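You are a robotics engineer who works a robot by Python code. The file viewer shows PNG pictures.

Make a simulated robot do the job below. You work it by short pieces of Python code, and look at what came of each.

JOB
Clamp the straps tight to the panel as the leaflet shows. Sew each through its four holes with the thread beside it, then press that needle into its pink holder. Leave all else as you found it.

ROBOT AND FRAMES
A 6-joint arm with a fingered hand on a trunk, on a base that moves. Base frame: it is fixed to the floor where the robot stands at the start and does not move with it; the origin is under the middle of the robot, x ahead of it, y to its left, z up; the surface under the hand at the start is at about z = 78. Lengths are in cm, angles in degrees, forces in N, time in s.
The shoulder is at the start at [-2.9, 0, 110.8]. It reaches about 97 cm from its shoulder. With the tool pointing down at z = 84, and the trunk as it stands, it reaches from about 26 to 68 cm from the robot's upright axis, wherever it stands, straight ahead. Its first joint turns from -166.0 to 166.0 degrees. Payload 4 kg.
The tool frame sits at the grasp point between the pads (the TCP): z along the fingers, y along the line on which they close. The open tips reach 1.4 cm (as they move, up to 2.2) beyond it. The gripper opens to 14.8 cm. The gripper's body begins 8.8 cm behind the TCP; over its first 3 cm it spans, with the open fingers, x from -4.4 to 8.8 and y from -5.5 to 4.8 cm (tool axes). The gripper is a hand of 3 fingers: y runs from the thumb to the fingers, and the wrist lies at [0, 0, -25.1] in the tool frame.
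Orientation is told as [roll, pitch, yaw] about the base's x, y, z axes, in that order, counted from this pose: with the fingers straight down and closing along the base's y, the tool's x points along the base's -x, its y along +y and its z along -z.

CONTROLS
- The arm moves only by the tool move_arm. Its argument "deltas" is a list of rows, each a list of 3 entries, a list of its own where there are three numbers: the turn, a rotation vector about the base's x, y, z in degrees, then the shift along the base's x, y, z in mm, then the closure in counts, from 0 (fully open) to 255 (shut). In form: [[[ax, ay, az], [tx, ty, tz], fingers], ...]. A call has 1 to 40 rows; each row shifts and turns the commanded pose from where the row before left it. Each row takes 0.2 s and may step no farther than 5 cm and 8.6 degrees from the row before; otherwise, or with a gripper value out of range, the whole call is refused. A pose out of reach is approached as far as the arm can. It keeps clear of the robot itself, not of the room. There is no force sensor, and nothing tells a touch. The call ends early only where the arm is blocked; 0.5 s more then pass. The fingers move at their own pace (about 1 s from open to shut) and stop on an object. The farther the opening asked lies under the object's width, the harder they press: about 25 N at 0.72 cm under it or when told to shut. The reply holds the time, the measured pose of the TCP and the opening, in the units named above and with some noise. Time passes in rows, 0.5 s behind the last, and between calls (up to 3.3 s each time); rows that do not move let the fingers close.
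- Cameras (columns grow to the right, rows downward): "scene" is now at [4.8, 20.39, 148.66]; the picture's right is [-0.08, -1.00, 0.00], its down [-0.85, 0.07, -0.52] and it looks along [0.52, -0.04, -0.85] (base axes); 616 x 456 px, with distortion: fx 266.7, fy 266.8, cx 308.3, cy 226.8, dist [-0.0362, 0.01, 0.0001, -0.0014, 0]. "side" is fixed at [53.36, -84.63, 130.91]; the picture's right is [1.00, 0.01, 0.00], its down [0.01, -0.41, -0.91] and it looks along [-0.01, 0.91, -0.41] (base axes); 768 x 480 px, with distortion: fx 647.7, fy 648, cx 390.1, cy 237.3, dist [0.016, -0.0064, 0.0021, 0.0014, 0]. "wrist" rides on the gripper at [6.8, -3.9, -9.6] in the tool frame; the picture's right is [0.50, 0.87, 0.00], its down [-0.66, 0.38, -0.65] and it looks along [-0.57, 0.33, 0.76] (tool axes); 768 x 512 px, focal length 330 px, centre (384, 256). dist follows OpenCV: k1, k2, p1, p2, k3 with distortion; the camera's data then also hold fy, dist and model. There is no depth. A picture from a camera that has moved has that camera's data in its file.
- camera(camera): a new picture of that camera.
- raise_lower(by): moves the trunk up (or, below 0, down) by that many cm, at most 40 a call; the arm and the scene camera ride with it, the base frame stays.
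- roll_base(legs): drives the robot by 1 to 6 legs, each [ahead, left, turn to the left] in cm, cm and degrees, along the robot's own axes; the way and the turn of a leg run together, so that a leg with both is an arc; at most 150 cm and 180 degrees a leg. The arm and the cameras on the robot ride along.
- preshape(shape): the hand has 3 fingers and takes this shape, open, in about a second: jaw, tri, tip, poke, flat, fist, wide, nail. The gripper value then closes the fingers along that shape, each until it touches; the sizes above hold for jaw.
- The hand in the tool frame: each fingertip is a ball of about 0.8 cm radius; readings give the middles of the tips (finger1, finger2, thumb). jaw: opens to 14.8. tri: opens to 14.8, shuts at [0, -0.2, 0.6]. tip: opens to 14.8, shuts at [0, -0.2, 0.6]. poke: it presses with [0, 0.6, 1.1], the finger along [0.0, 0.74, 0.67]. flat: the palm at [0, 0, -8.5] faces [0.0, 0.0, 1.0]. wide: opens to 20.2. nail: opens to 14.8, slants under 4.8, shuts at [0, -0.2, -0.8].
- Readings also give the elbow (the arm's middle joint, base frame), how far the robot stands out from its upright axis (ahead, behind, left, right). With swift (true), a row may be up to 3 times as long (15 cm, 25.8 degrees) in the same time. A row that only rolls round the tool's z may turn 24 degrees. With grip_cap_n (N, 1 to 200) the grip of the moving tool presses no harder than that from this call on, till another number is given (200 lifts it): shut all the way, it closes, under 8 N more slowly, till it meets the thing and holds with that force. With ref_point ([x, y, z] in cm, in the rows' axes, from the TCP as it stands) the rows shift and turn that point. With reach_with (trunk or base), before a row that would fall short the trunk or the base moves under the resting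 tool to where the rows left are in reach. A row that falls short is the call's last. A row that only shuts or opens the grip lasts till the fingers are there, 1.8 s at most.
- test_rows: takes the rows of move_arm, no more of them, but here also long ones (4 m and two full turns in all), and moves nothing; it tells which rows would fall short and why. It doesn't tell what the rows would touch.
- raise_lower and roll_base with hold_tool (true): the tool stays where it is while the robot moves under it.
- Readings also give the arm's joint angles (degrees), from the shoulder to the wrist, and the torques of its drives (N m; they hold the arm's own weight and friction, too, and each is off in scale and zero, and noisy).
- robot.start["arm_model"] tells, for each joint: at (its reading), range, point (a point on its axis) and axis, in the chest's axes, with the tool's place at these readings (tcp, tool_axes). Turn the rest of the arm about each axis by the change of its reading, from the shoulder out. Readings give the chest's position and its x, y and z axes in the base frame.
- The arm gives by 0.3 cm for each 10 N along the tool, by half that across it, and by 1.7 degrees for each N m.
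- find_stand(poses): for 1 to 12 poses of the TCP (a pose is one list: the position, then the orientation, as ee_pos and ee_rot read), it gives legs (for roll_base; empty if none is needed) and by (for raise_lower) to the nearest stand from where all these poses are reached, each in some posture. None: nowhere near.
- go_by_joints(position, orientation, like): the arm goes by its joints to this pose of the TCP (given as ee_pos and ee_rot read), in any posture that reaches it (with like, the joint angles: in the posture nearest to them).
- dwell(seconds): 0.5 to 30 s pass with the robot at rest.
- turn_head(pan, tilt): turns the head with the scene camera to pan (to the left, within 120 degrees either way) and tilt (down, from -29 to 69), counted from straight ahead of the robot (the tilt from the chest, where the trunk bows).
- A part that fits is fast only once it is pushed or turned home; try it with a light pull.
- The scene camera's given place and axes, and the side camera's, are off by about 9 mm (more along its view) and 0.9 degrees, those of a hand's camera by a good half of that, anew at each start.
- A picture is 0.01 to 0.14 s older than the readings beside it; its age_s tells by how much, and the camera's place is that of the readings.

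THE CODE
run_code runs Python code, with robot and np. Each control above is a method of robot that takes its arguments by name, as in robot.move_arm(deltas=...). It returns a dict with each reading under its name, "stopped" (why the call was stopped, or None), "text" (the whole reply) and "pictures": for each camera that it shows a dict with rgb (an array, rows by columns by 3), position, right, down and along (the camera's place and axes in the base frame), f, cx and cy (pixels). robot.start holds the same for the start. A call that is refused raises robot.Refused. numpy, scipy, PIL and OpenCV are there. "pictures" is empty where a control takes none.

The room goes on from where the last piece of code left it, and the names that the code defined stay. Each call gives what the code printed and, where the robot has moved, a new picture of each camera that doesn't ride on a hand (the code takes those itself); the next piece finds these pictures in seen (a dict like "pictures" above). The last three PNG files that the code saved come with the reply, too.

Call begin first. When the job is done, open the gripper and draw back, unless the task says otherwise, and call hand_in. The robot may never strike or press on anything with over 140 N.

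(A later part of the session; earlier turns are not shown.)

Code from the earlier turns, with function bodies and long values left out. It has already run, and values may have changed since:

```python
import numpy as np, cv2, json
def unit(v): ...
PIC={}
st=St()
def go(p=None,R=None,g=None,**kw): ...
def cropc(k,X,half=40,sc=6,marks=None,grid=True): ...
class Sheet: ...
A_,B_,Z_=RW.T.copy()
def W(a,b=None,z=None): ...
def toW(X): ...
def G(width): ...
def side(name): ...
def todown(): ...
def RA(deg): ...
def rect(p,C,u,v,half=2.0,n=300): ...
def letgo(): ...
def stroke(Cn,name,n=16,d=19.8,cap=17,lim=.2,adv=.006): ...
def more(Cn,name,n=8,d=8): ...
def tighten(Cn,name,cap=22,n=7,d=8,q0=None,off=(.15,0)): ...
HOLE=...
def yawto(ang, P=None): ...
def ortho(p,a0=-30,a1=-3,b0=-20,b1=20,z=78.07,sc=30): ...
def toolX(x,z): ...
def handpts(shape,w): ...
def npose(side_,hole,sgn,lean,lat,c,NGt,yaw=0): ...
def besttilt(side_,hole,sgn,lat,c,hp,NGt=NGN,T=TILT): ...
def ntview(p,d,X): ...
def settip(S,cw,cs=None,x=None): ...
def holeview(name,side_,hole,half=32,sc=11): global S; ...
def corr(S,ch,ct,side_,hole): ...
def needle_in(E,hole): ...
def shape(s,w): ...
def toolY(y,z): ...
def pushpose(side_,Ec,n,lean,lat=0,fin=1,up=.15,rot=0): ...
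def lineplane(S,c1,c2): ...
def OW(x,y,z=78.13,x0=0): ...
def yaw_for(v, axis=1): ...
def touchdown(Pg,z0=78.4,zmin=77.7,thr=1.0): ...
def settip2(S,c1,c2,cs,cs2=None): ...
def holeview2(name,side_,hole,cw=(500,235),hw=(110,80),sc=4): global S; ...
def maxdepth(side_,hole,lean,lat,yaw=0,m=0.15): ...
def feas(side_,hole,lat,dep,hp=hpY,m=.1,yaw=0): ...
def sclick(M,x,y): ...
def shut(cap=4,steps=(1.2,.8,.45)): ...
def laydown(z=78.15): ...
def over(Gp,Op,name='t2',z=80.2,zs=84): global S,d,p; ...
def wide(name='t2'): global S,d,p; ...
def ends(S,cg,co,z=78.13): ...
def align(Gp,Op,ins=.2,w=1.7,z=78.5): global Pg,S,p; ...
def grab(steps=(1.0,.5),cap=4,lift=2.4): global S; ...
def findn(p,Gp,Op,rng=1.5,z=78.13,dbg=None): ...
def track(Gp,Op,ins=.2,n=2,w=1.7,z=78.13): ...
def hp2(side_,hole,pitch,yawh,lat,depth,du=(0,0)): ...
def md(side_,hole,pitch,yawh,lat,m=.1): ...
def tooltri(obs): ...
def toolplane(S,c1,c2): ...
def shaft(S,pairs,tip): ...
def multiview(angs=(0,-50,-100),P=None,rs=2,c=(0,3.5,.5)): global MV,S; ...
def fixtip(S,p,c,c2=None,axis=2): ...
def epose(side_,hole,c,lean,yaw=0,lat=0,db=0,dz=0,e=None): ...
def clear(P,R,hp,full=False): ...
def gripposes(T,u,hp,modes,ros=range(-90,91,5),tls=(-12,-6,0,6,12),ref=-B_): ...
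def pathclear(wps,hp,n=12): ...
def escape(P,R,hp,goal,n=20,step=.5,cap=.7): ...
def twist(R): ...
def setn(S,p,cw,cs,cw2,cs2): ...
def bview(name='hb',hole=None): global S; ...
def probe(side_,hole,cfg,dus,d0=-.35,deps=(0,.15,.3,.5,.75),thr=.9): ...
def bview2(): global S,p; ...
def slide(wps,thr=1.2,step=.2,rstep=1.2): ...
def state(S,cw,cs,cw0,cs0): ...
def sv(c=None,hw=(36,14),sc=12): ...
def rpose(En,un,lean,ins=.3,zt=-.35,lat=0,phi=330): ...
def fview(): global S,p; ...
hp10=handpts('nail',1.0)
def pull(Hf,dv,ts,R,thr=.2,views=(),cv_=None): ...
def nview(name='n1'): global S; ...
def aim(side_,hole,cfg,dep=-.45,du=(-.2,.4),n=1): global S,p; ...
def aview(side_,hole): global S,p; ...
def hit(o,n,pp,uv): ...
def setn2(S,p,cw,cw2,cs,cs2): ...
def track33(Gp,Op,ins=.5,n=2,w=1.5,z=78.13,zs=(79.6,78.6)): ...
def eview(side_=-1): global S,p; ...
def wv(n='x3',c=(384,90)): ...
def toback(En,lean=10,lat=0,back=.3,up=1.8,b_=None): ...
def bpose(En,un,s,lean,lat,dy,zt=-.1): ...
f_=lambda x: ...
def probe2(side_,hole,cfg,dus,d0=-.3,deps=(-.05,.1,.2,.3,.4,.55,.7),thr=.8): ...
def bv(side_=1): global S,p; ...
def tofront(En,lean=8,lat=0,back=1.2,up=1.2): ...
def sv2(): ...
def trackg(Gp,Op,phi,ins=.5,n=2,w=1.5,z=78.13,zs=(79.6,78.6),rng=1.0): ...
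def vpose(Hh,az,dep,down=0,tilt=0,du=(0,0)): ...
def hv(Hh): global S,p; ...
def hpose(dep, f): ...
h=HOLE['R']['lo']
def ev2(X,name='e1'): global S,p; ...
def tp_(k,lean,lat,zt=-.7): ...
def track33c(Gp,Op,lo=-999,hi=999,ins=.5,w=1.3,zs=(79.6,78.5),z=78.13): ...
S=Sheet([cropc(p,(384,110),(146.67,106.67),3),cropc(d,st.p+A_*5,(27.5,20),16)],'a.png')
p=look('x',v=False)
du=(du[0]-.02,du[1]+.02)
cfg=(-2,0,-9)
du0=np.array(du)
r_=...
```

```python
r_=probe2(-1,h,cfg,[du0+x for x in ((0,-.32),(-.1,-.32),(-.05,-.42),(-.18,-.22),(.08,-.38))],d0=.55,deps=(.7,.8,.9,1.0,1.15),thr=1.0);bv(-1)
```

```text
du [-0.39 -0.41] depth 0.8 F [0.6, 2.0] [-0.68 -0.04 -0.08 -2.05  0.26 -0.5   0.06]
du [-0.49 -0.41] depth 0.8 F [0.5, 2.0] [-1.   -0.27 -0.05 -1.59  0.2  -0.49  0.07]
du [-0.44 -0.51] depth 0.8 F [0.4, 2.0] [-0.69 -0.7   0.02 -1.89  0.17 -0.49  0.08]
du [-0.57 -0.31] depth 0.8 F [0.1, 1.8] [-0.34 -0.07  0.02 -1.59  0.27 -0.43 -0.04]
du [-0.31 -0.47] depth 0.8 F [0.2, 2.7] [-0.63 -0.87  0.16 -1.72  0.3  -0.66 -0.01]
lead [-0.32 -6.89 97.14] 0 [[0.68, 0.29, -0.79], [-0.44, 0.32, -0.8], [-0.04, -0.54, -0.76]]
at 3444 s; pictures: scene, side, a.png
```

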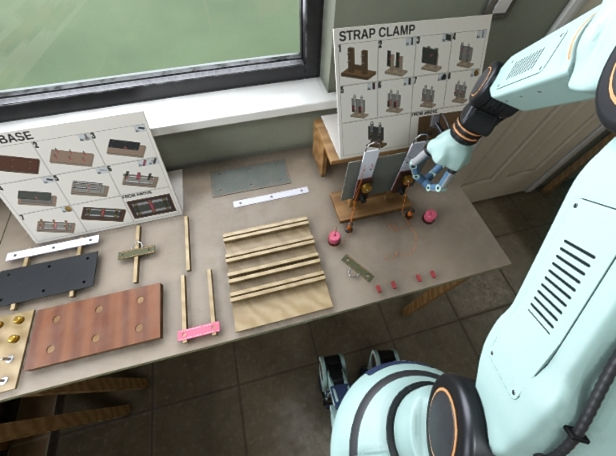

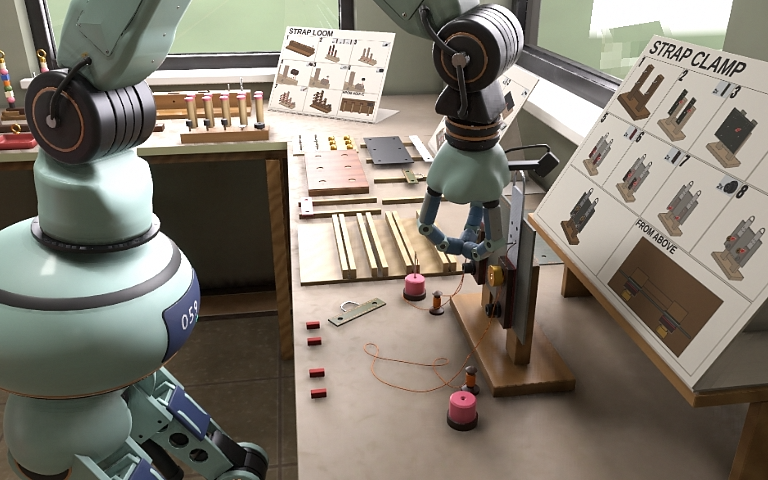

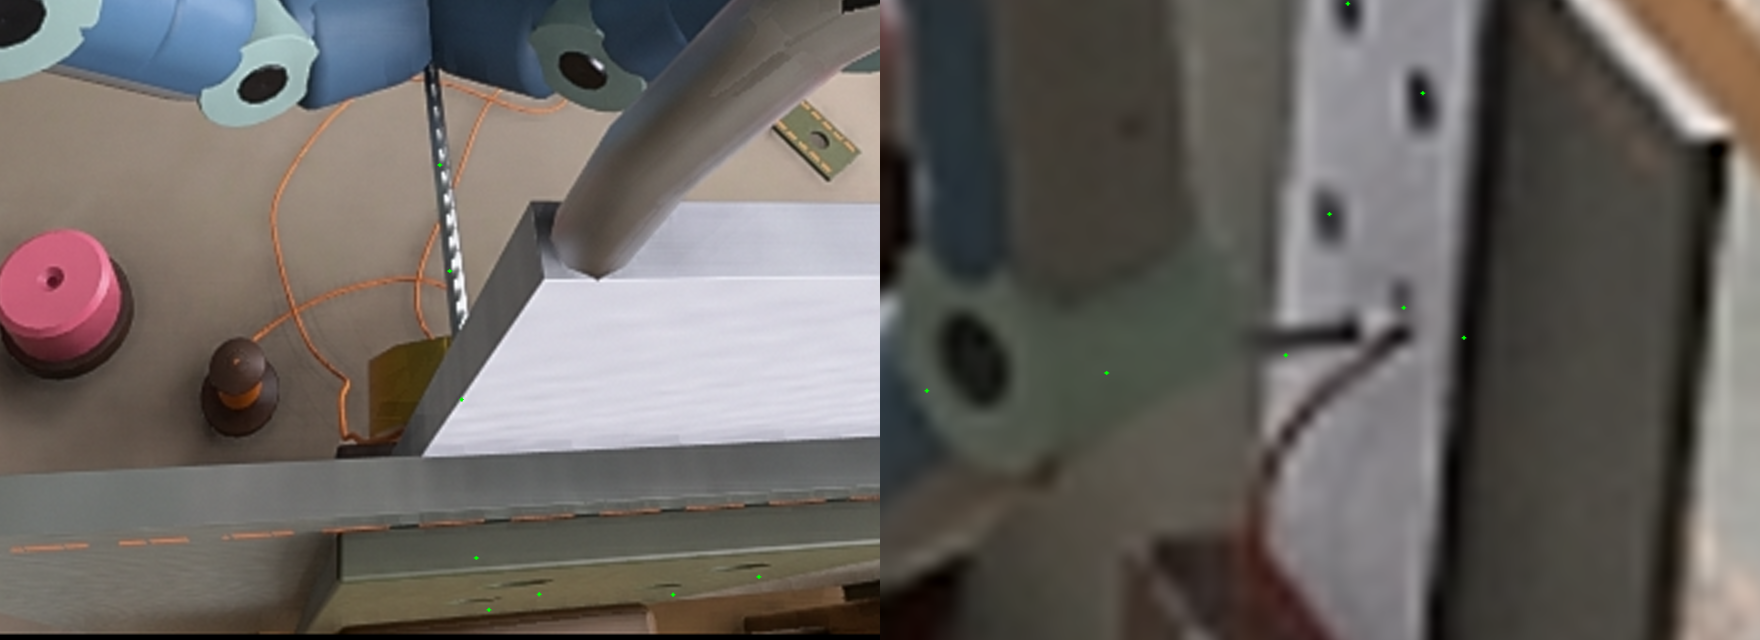

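```python
du=(-.42,-.25)
wp=[hp2(-1,h,-2,0,-9,.5,du),hp2(-1,h,-12,0,-12,.55,du)];print(pathclear(wp,hp10))
slide(wp,thr=1.5);eview(-1)
```

```text
[np.float64(0.55), np.float64(0.66)]
F6 [0.1, -0.4, -0.3, 0.0, -0.4, -0.4]
lead [-0.4  -7.04 97.33]
at 3450 s; pictures: scene, side, a.png
```

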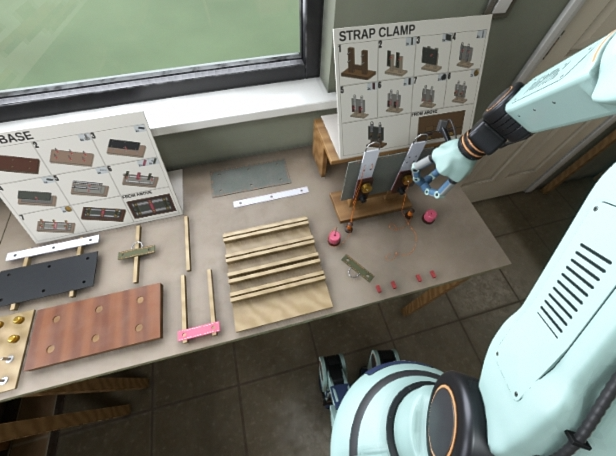

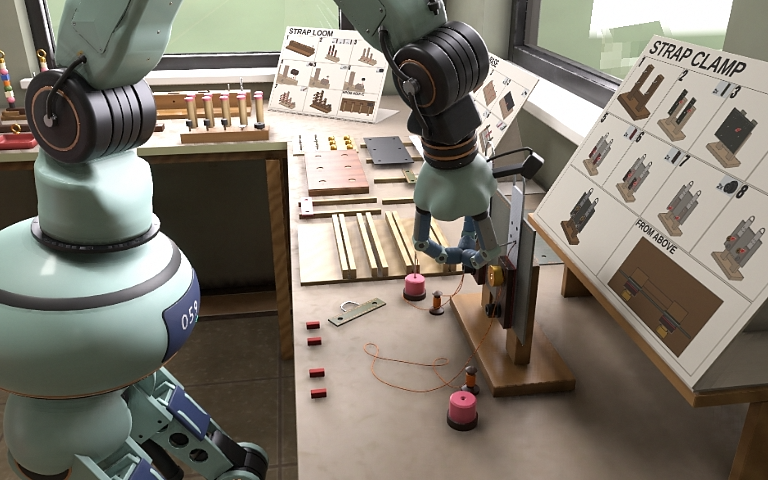

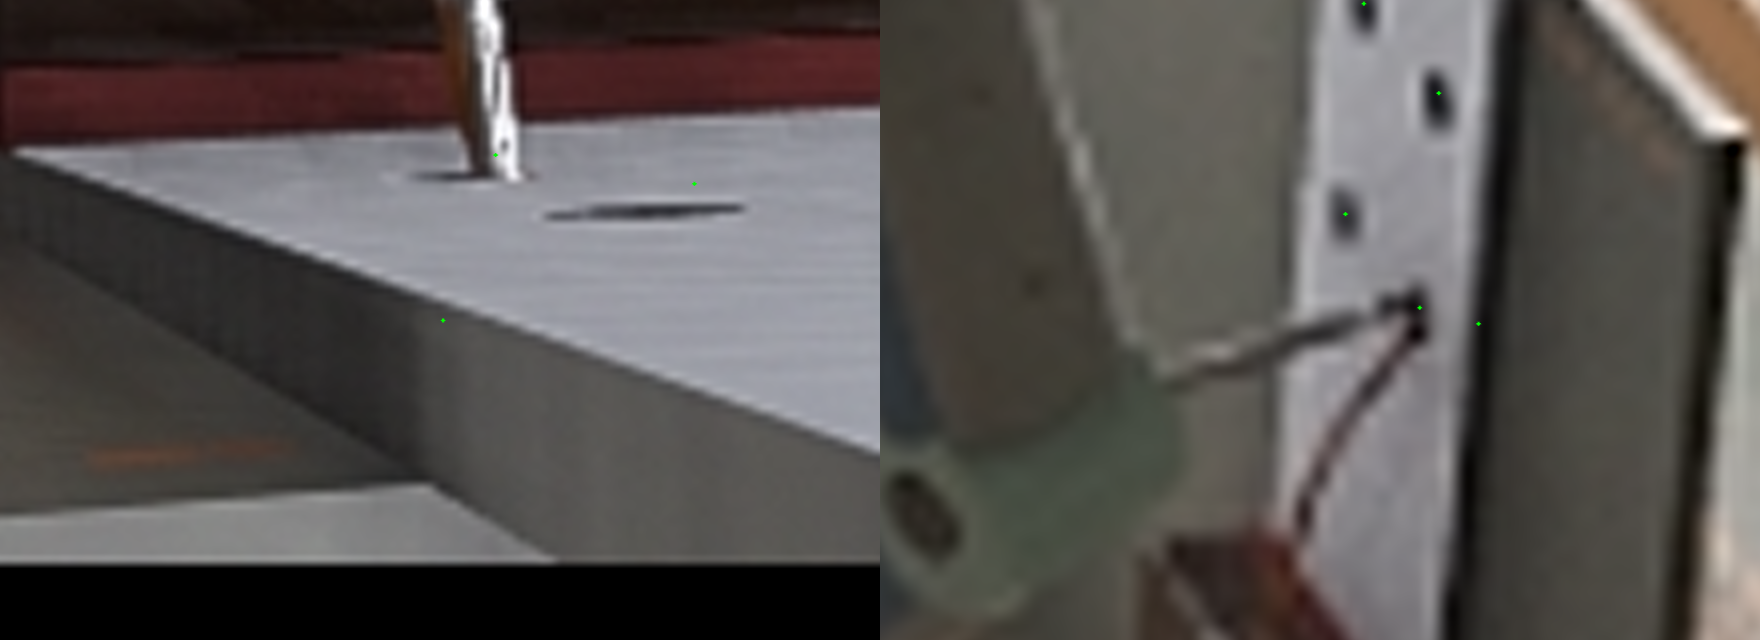

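```python
du=(-.67,-.27)
slide([hp2(-1,h,-12,0,-12,.55,du)],thr=1.5);eview(-1)
```

```text
F6 [0.0]
lead [-0.41 -7.33 97.32]
at 3451 s; pictures: scene, side, a.png
```

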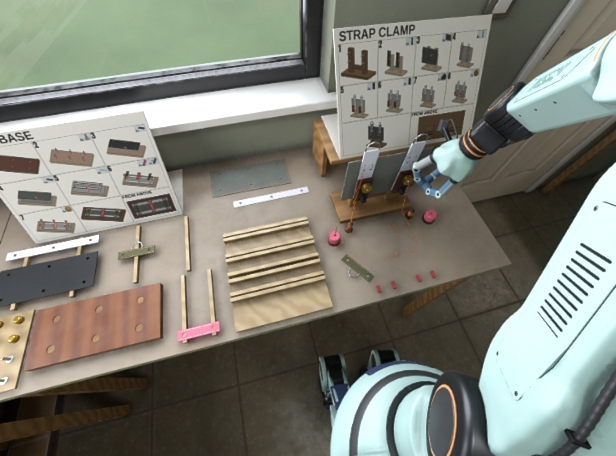

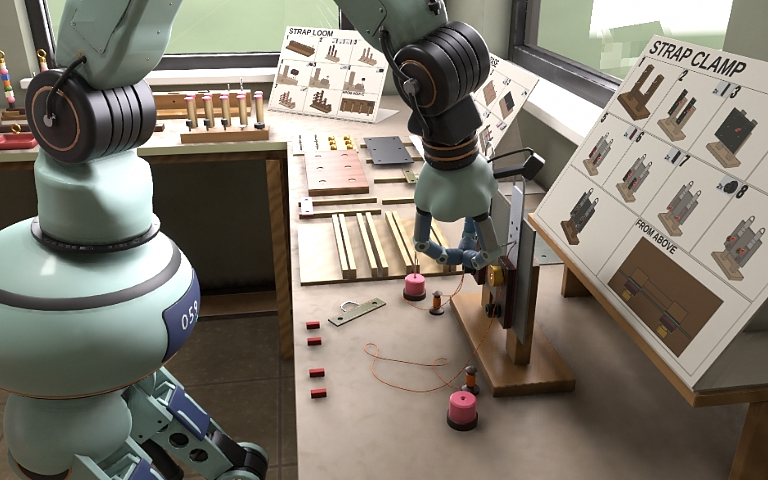

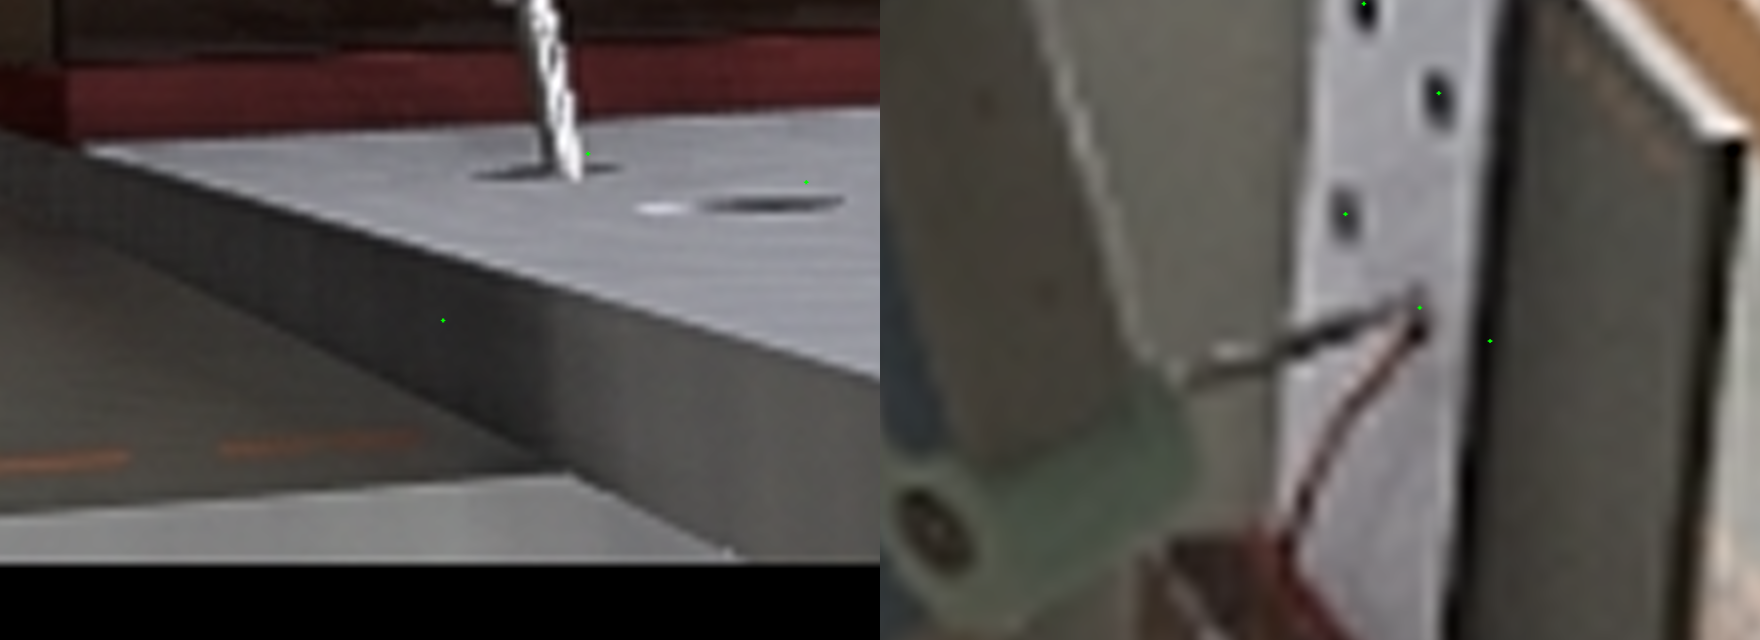

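```python
du=(-.87,-.4)
slide([hp2(-1,h,-12,0,-12,.55,du)],thr=1.5);eview(-1)
```

```text
F6 [0.6]
lead [-0.38 -7.48 97.16]
at 3453 s; pictures: scene, side, a.png
```

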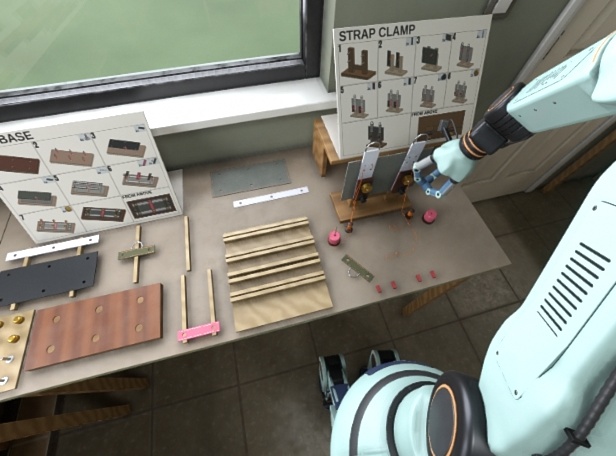

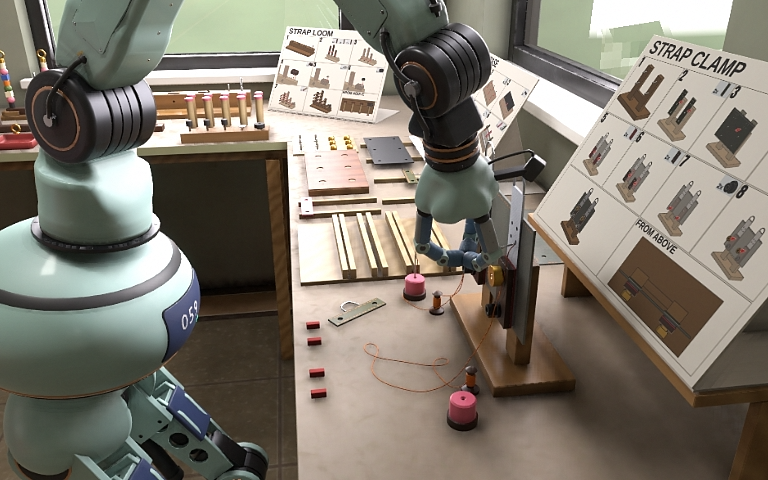

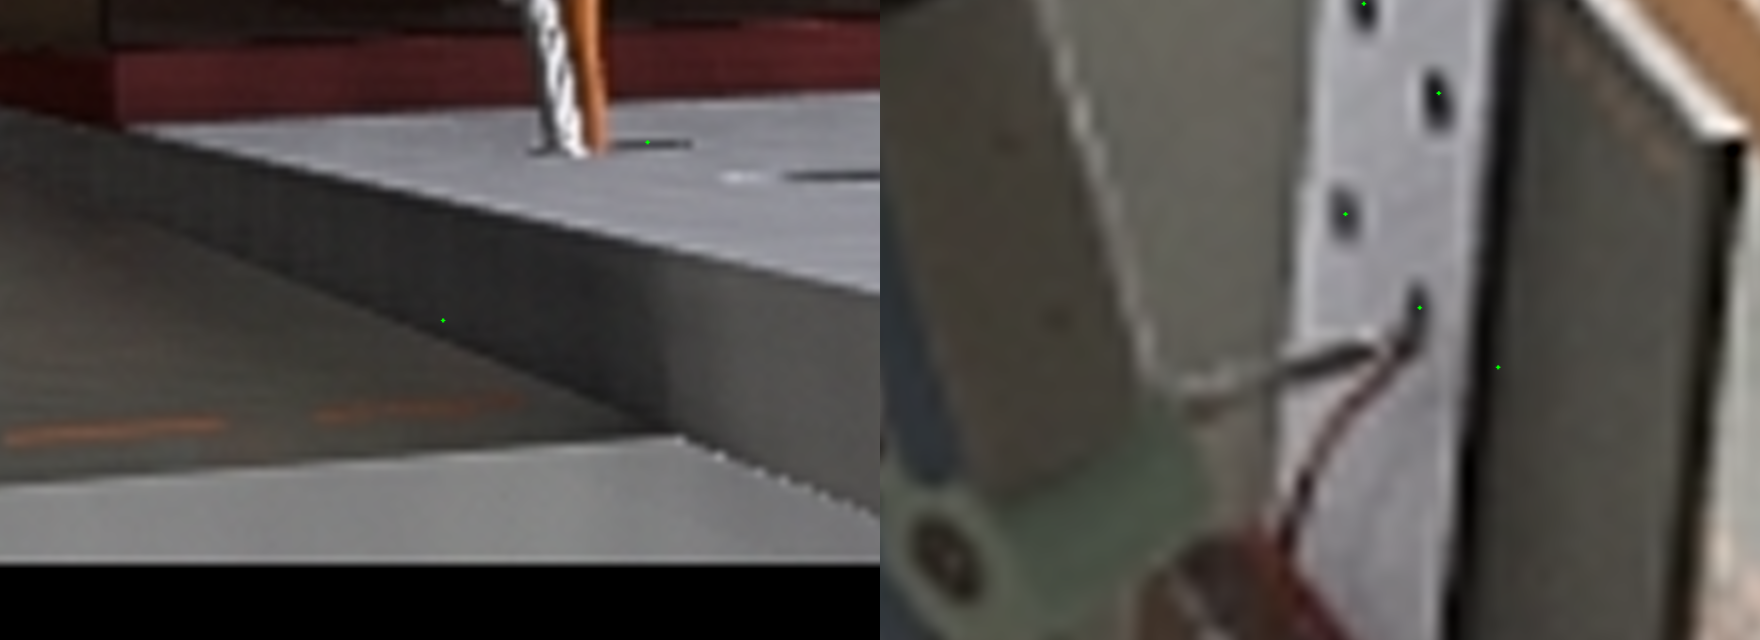

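```python
st.nt=st.nt+st.R.T@(B_*.49);st.nt=st.ng+unit(st.nt-st.ng)*7.15;print(st.nt,np.degrees(np.arctan2(*(st.nt-st.ng)[[1,0]])))
du=np.array((-.28,-.27))
slide([hp2(-1,h,-10,0,-12,.55,du)],thr=1.5);eview(-1);S1=S.items
slide([hp2(-1,h,-4,0,-10,.6,du)],thr=1.5)
r_=probe2(-1,h,(-4,0,-10),[du],d0=.6,deps=(.7,.8,.9,1.0,1.15,1.3),thr=1.0);bv(-1);S=Sheet(S1+S.items,'a.png',2)
```

```text
[ 5.57 -4.35 -0.17] -38.39321882422994
F6 [0.1, 0.2]
lead [-0.31 -6.91 97.33]
F6 [0.2, -0.3, 0.2]
du [-0.28 -0.27] depth 0.8 F [0.3, 1.6] [-0.6  -0.15 -0.24 -1.63  0.18 -0.39  0.01]
lead [-0.32 -6.83 97.3 ] 0 [[0.7, 0.1, -0.82], [-0.44, 0.32, -0.8], [-0.04, -0.54, -0.76]]
at 3462 s; pictures: scene, side, a.png
```

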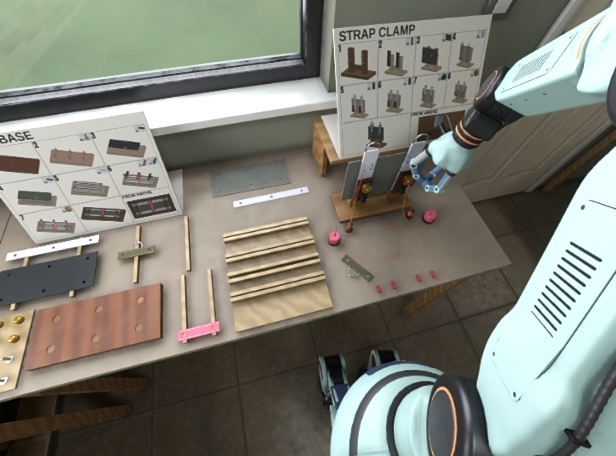

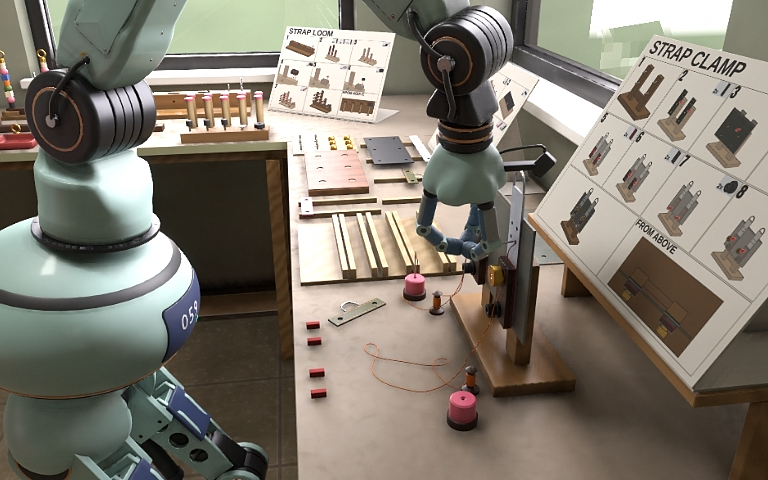

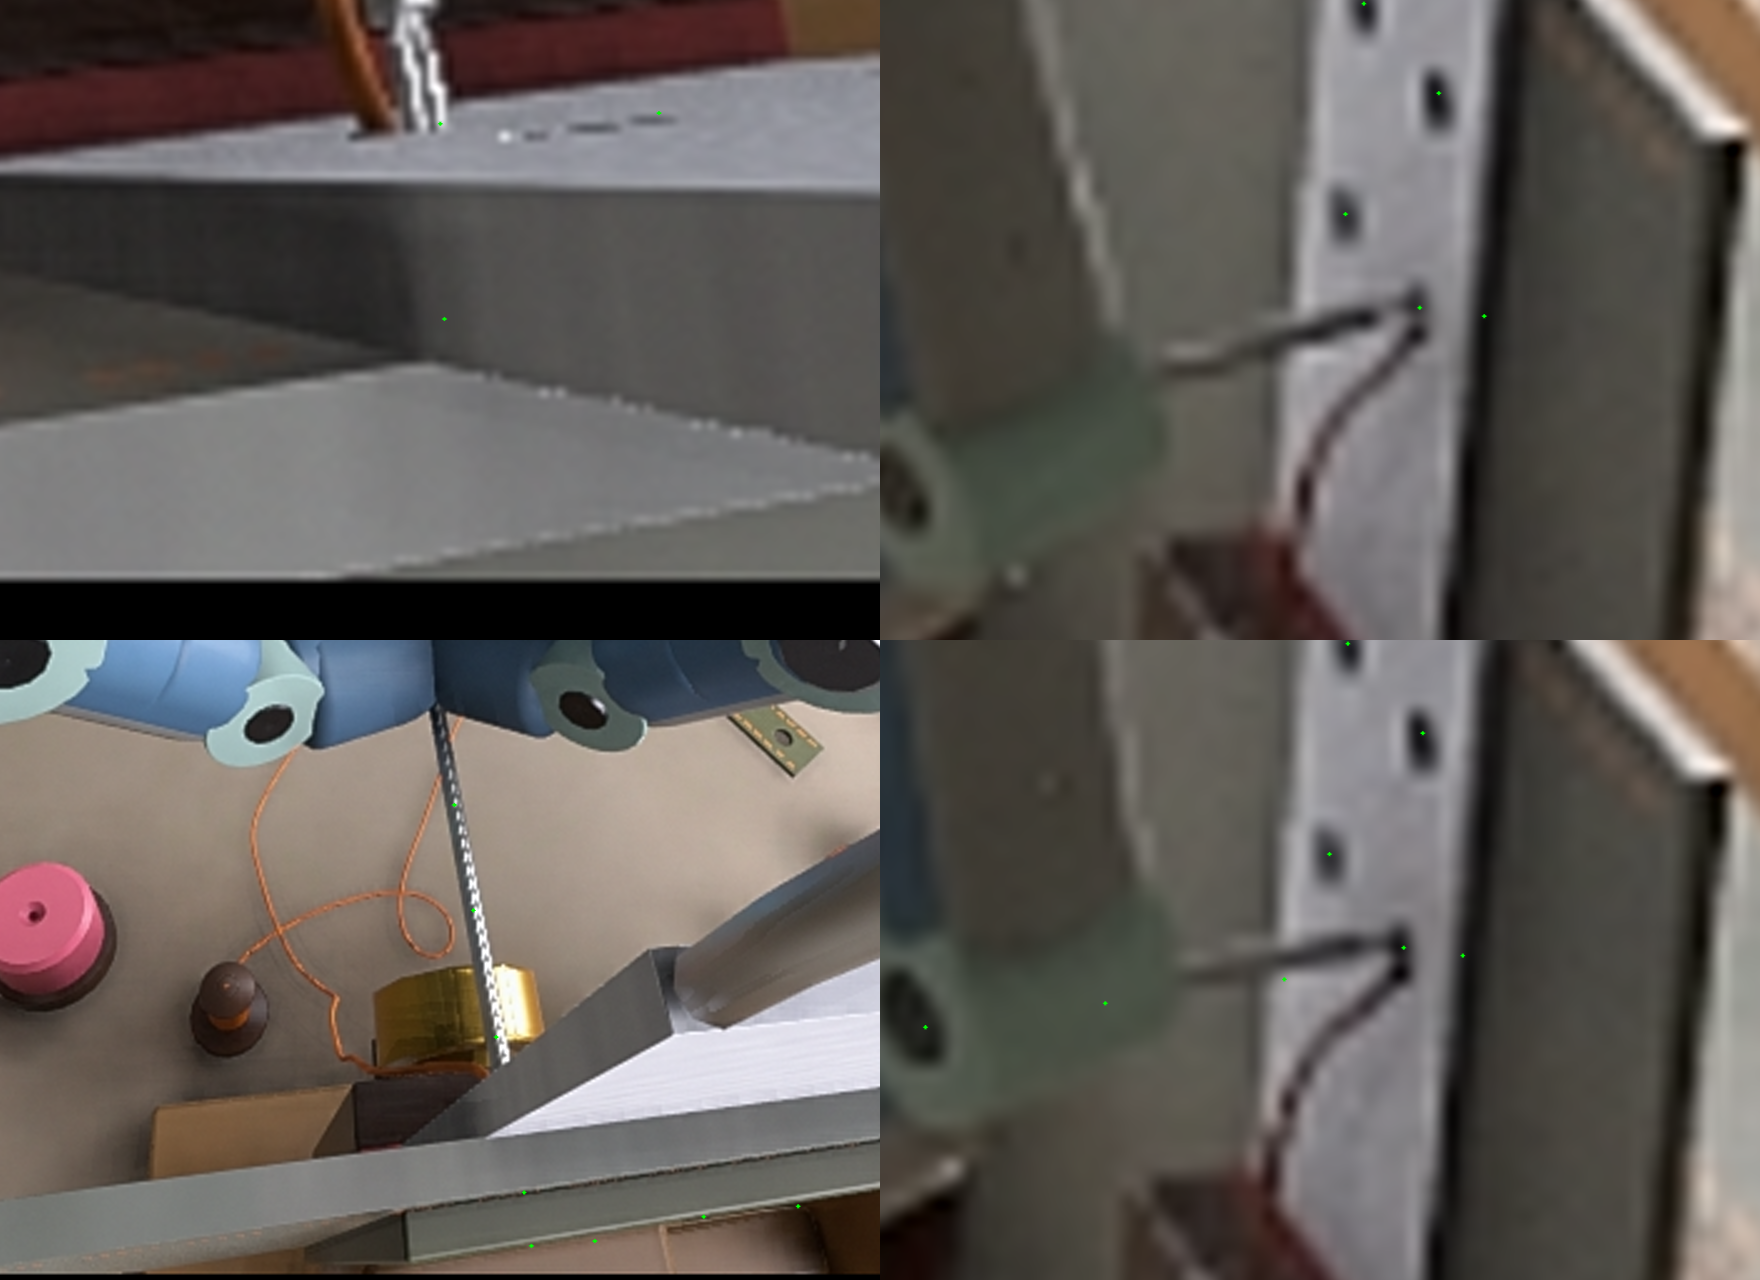

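```python
r_=probe2(-1,h,(-4,0,-10),[(-.37,-.37),(-.3,-.42),(-.44,-.32),(-.44,-.46)],d0=.55,deps=(.7,.8,.9,1.0,1.15,1.3),thr=1.0);bv(-1)
```

```text
du [-0.37 -0.37] depth 1.3 F [0.2, 0.2, 0.1, 0.2, 0.3, 0.0] [ 0.08  0.01  0.01 -0.28 -0.    0.   -0.02]
lead [ 0.44 -6.94 97.28] 0 [[0.7, 0.1, -0.82], [-0.44, 0.32, -0.8], [-0.04, -0.54, -0.76]]
at 3467 s; pictures: scene, side, a.png
```

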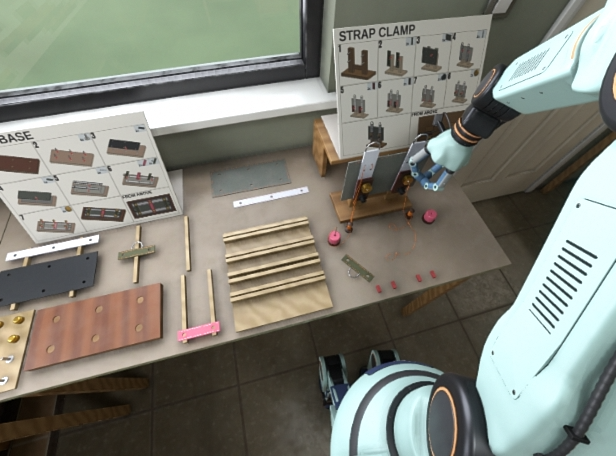

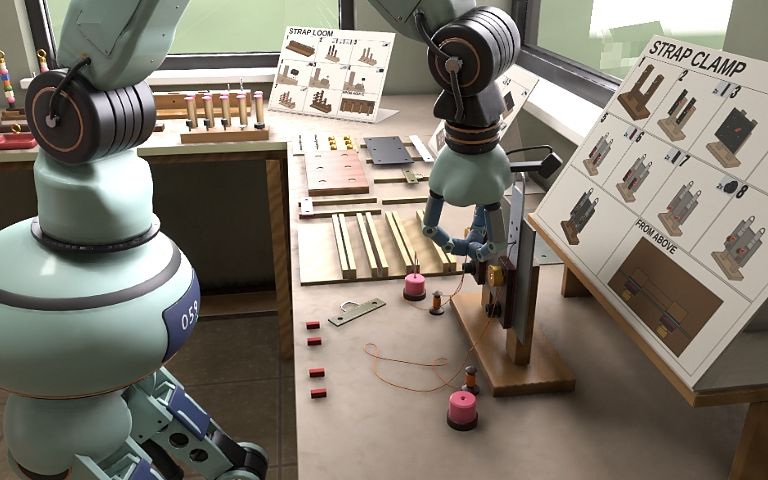

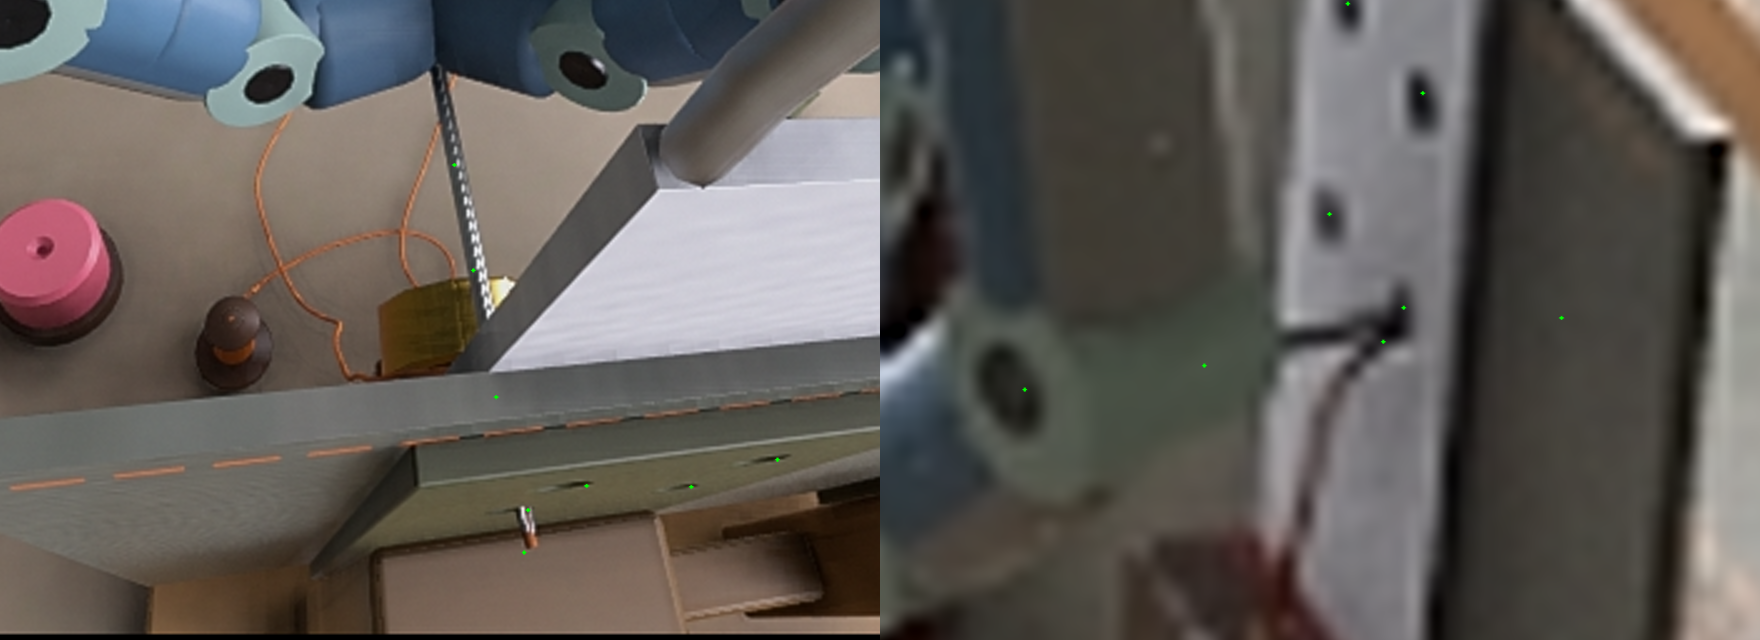

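```python
du=(-.37,-.33)
ok=slide([hp2(-1,h,0,0,-7,1.8,du)],thr=1.8)
pin=st.ng+unit(st.nt-st.ng)*.6;pw=toW(st.p+st.R@pin);db,dz=pw[1]-h[0],pw[2]-h[1];print(pw)
wp=[epose(-1,h,c,ln,yw,lat,db,dz,pin) for c,ln,yw,lat in((4.3,4,-113,-6),(3.5,10,-115,-5),(3.0,13,-117,-5),(2.55,16,-118,-5),(2.2,19,-119,-5))];print(pathclear(wp,hp10))
if ok: ok=slide(wp,thr=2.8)
ev2(W(3,*h))
```

```text
F6 [-0.5, 0.1, 0.1]
[-5.57 -7.24 97.09]
[np.float64(0.7), np.float64(0.81), np.float64(0.99), np.float64(0.87), np.float64(0.67)]
F6 [0.2, 0.0, 0.2, 0.4, 0.0, -0.0, 0.3, 0.2, -0.6, -1.1, -1.4, -1.6, -1.0, -1.8, -1.2, -0.7]
nloc 0 off [-0.13  0.29  0.12]
at 3482 s; pictures: scene, side, a.png
```

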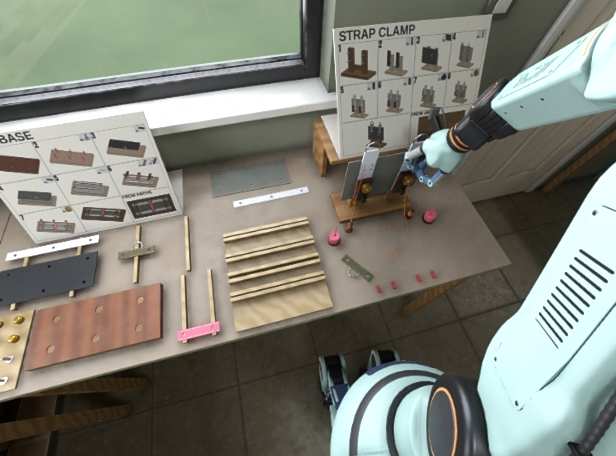

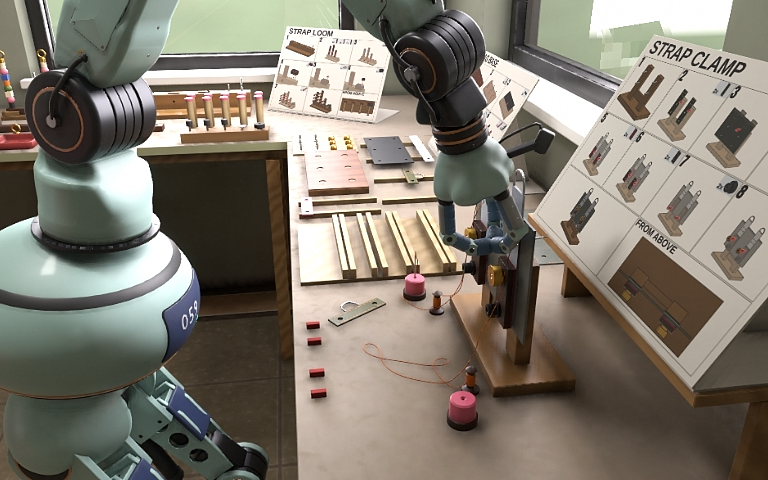

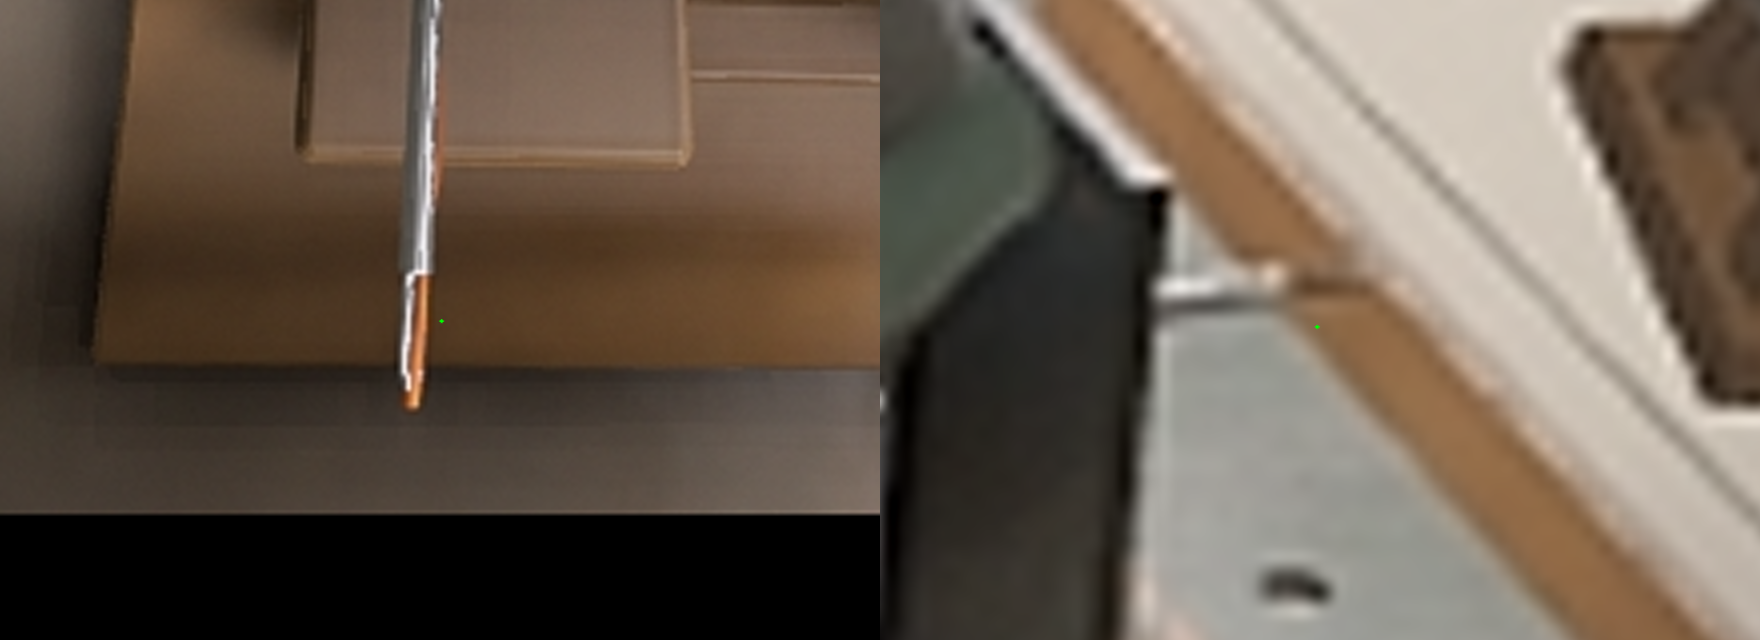

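```python
fr=[];X=W(1,*h)
go(g=G(.5),v=False);fr.append(cropc(side('r1'),X,(55,40),8))
go(g=G(1.15),v=False);fr.append(cropc(side('r2'),X,(55,40),8))
go(st.p-A_*1.0,step=.5,v=False);fr.append(cropc(side('r3'),X,(55,40),8))
st.g=G(1.3);En=W(3.5,h[0],96.7)
toback(En,lean=10,back=.3,up=1.8,b_=-7);fr.append(cropc(side('r4'),X,(55,40),8))
Sheet(fr,'b.png',2);ev2(En)
```

```text
nloc 4 off [-0.17  0.37  0.26]
at 3496 s; pictures: scene, side, b.png, a.png
```

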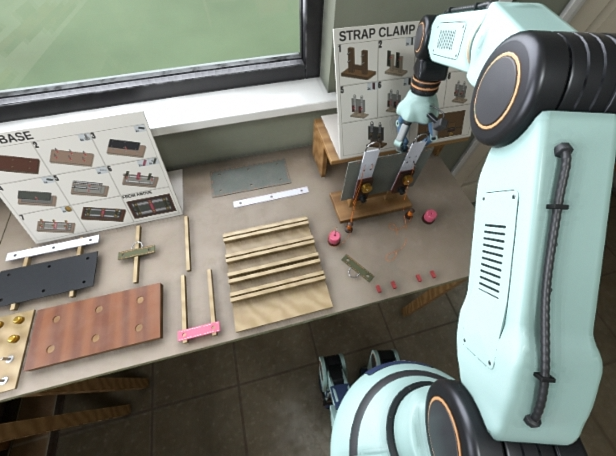

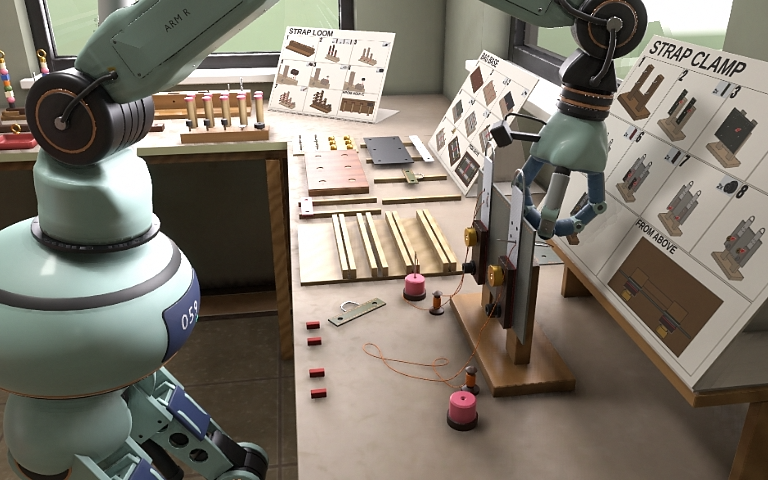

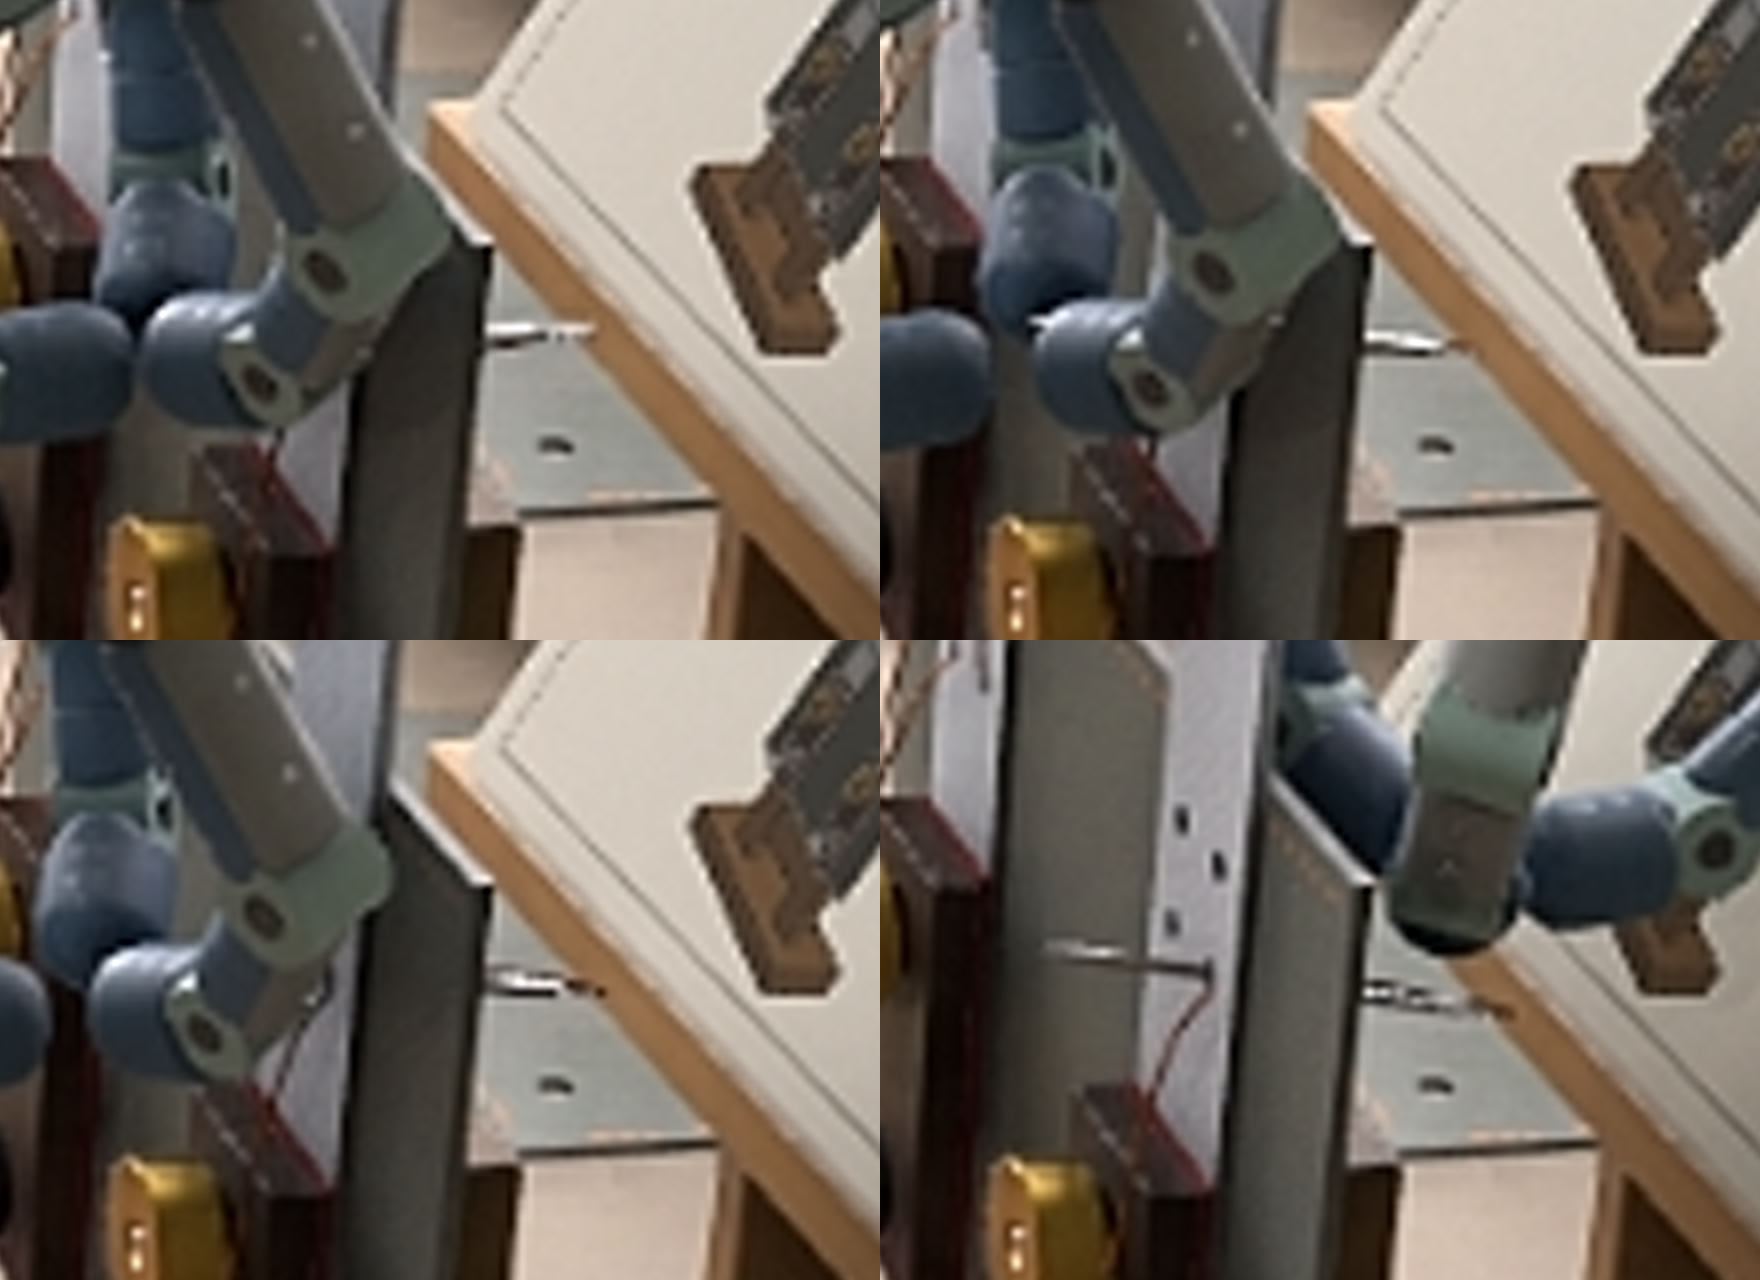

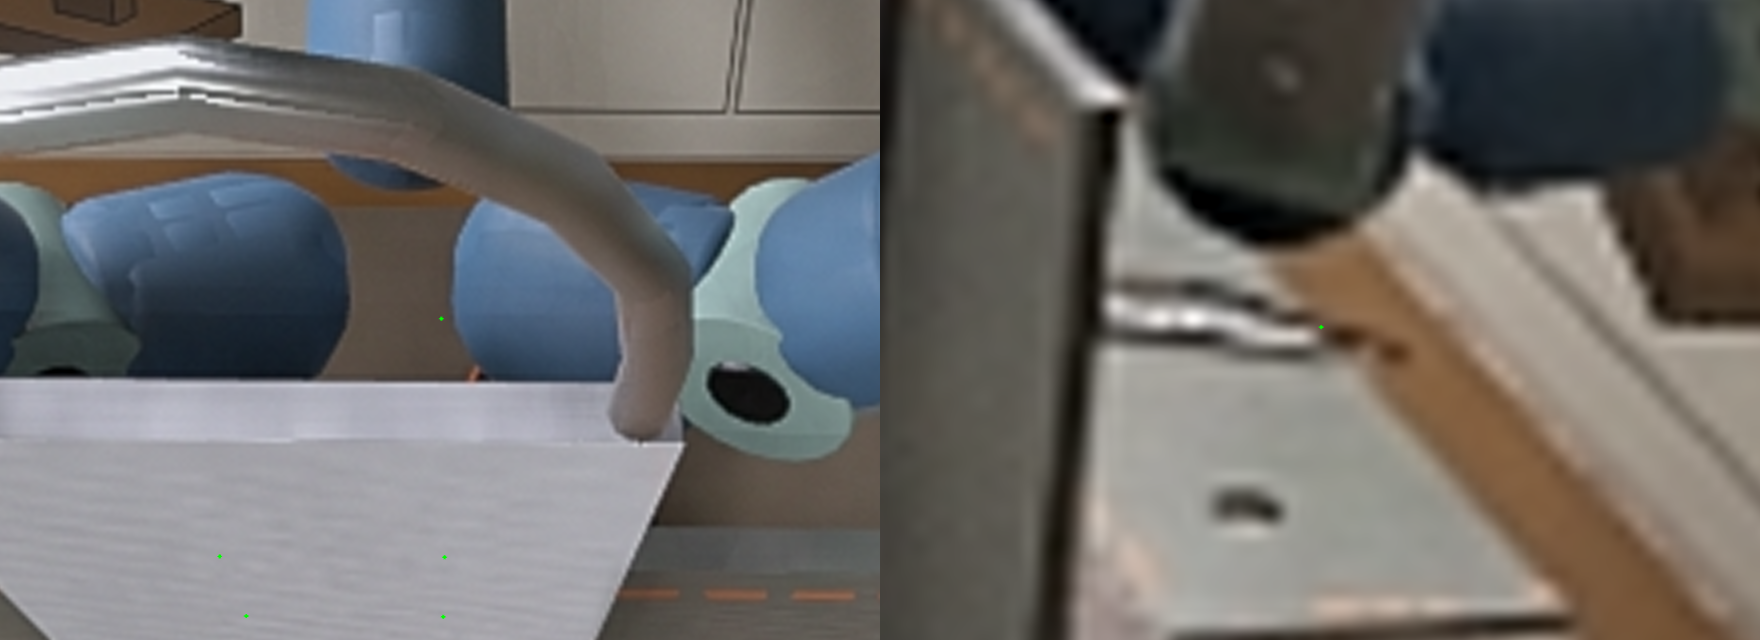

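```python
d=PIC['e1s']
S=Sheet([cropc(p,(384,128),(176,128),2.5,marks=[W(-.82,*x) for x in HOLE['R'].values()]+[W(-3,h[0],97.9),En]),cropc(d,W(.5,*h),(44,32),10,marks=[W(-3,h[0],97.9),En])],'a.png')
print(toW(p['position']),toW(st.p))
```

```text
[ -3.04  -6.72 109.52] [ 3.44 -6.87 98.13]
at 3496 s; pictures: a.png
```

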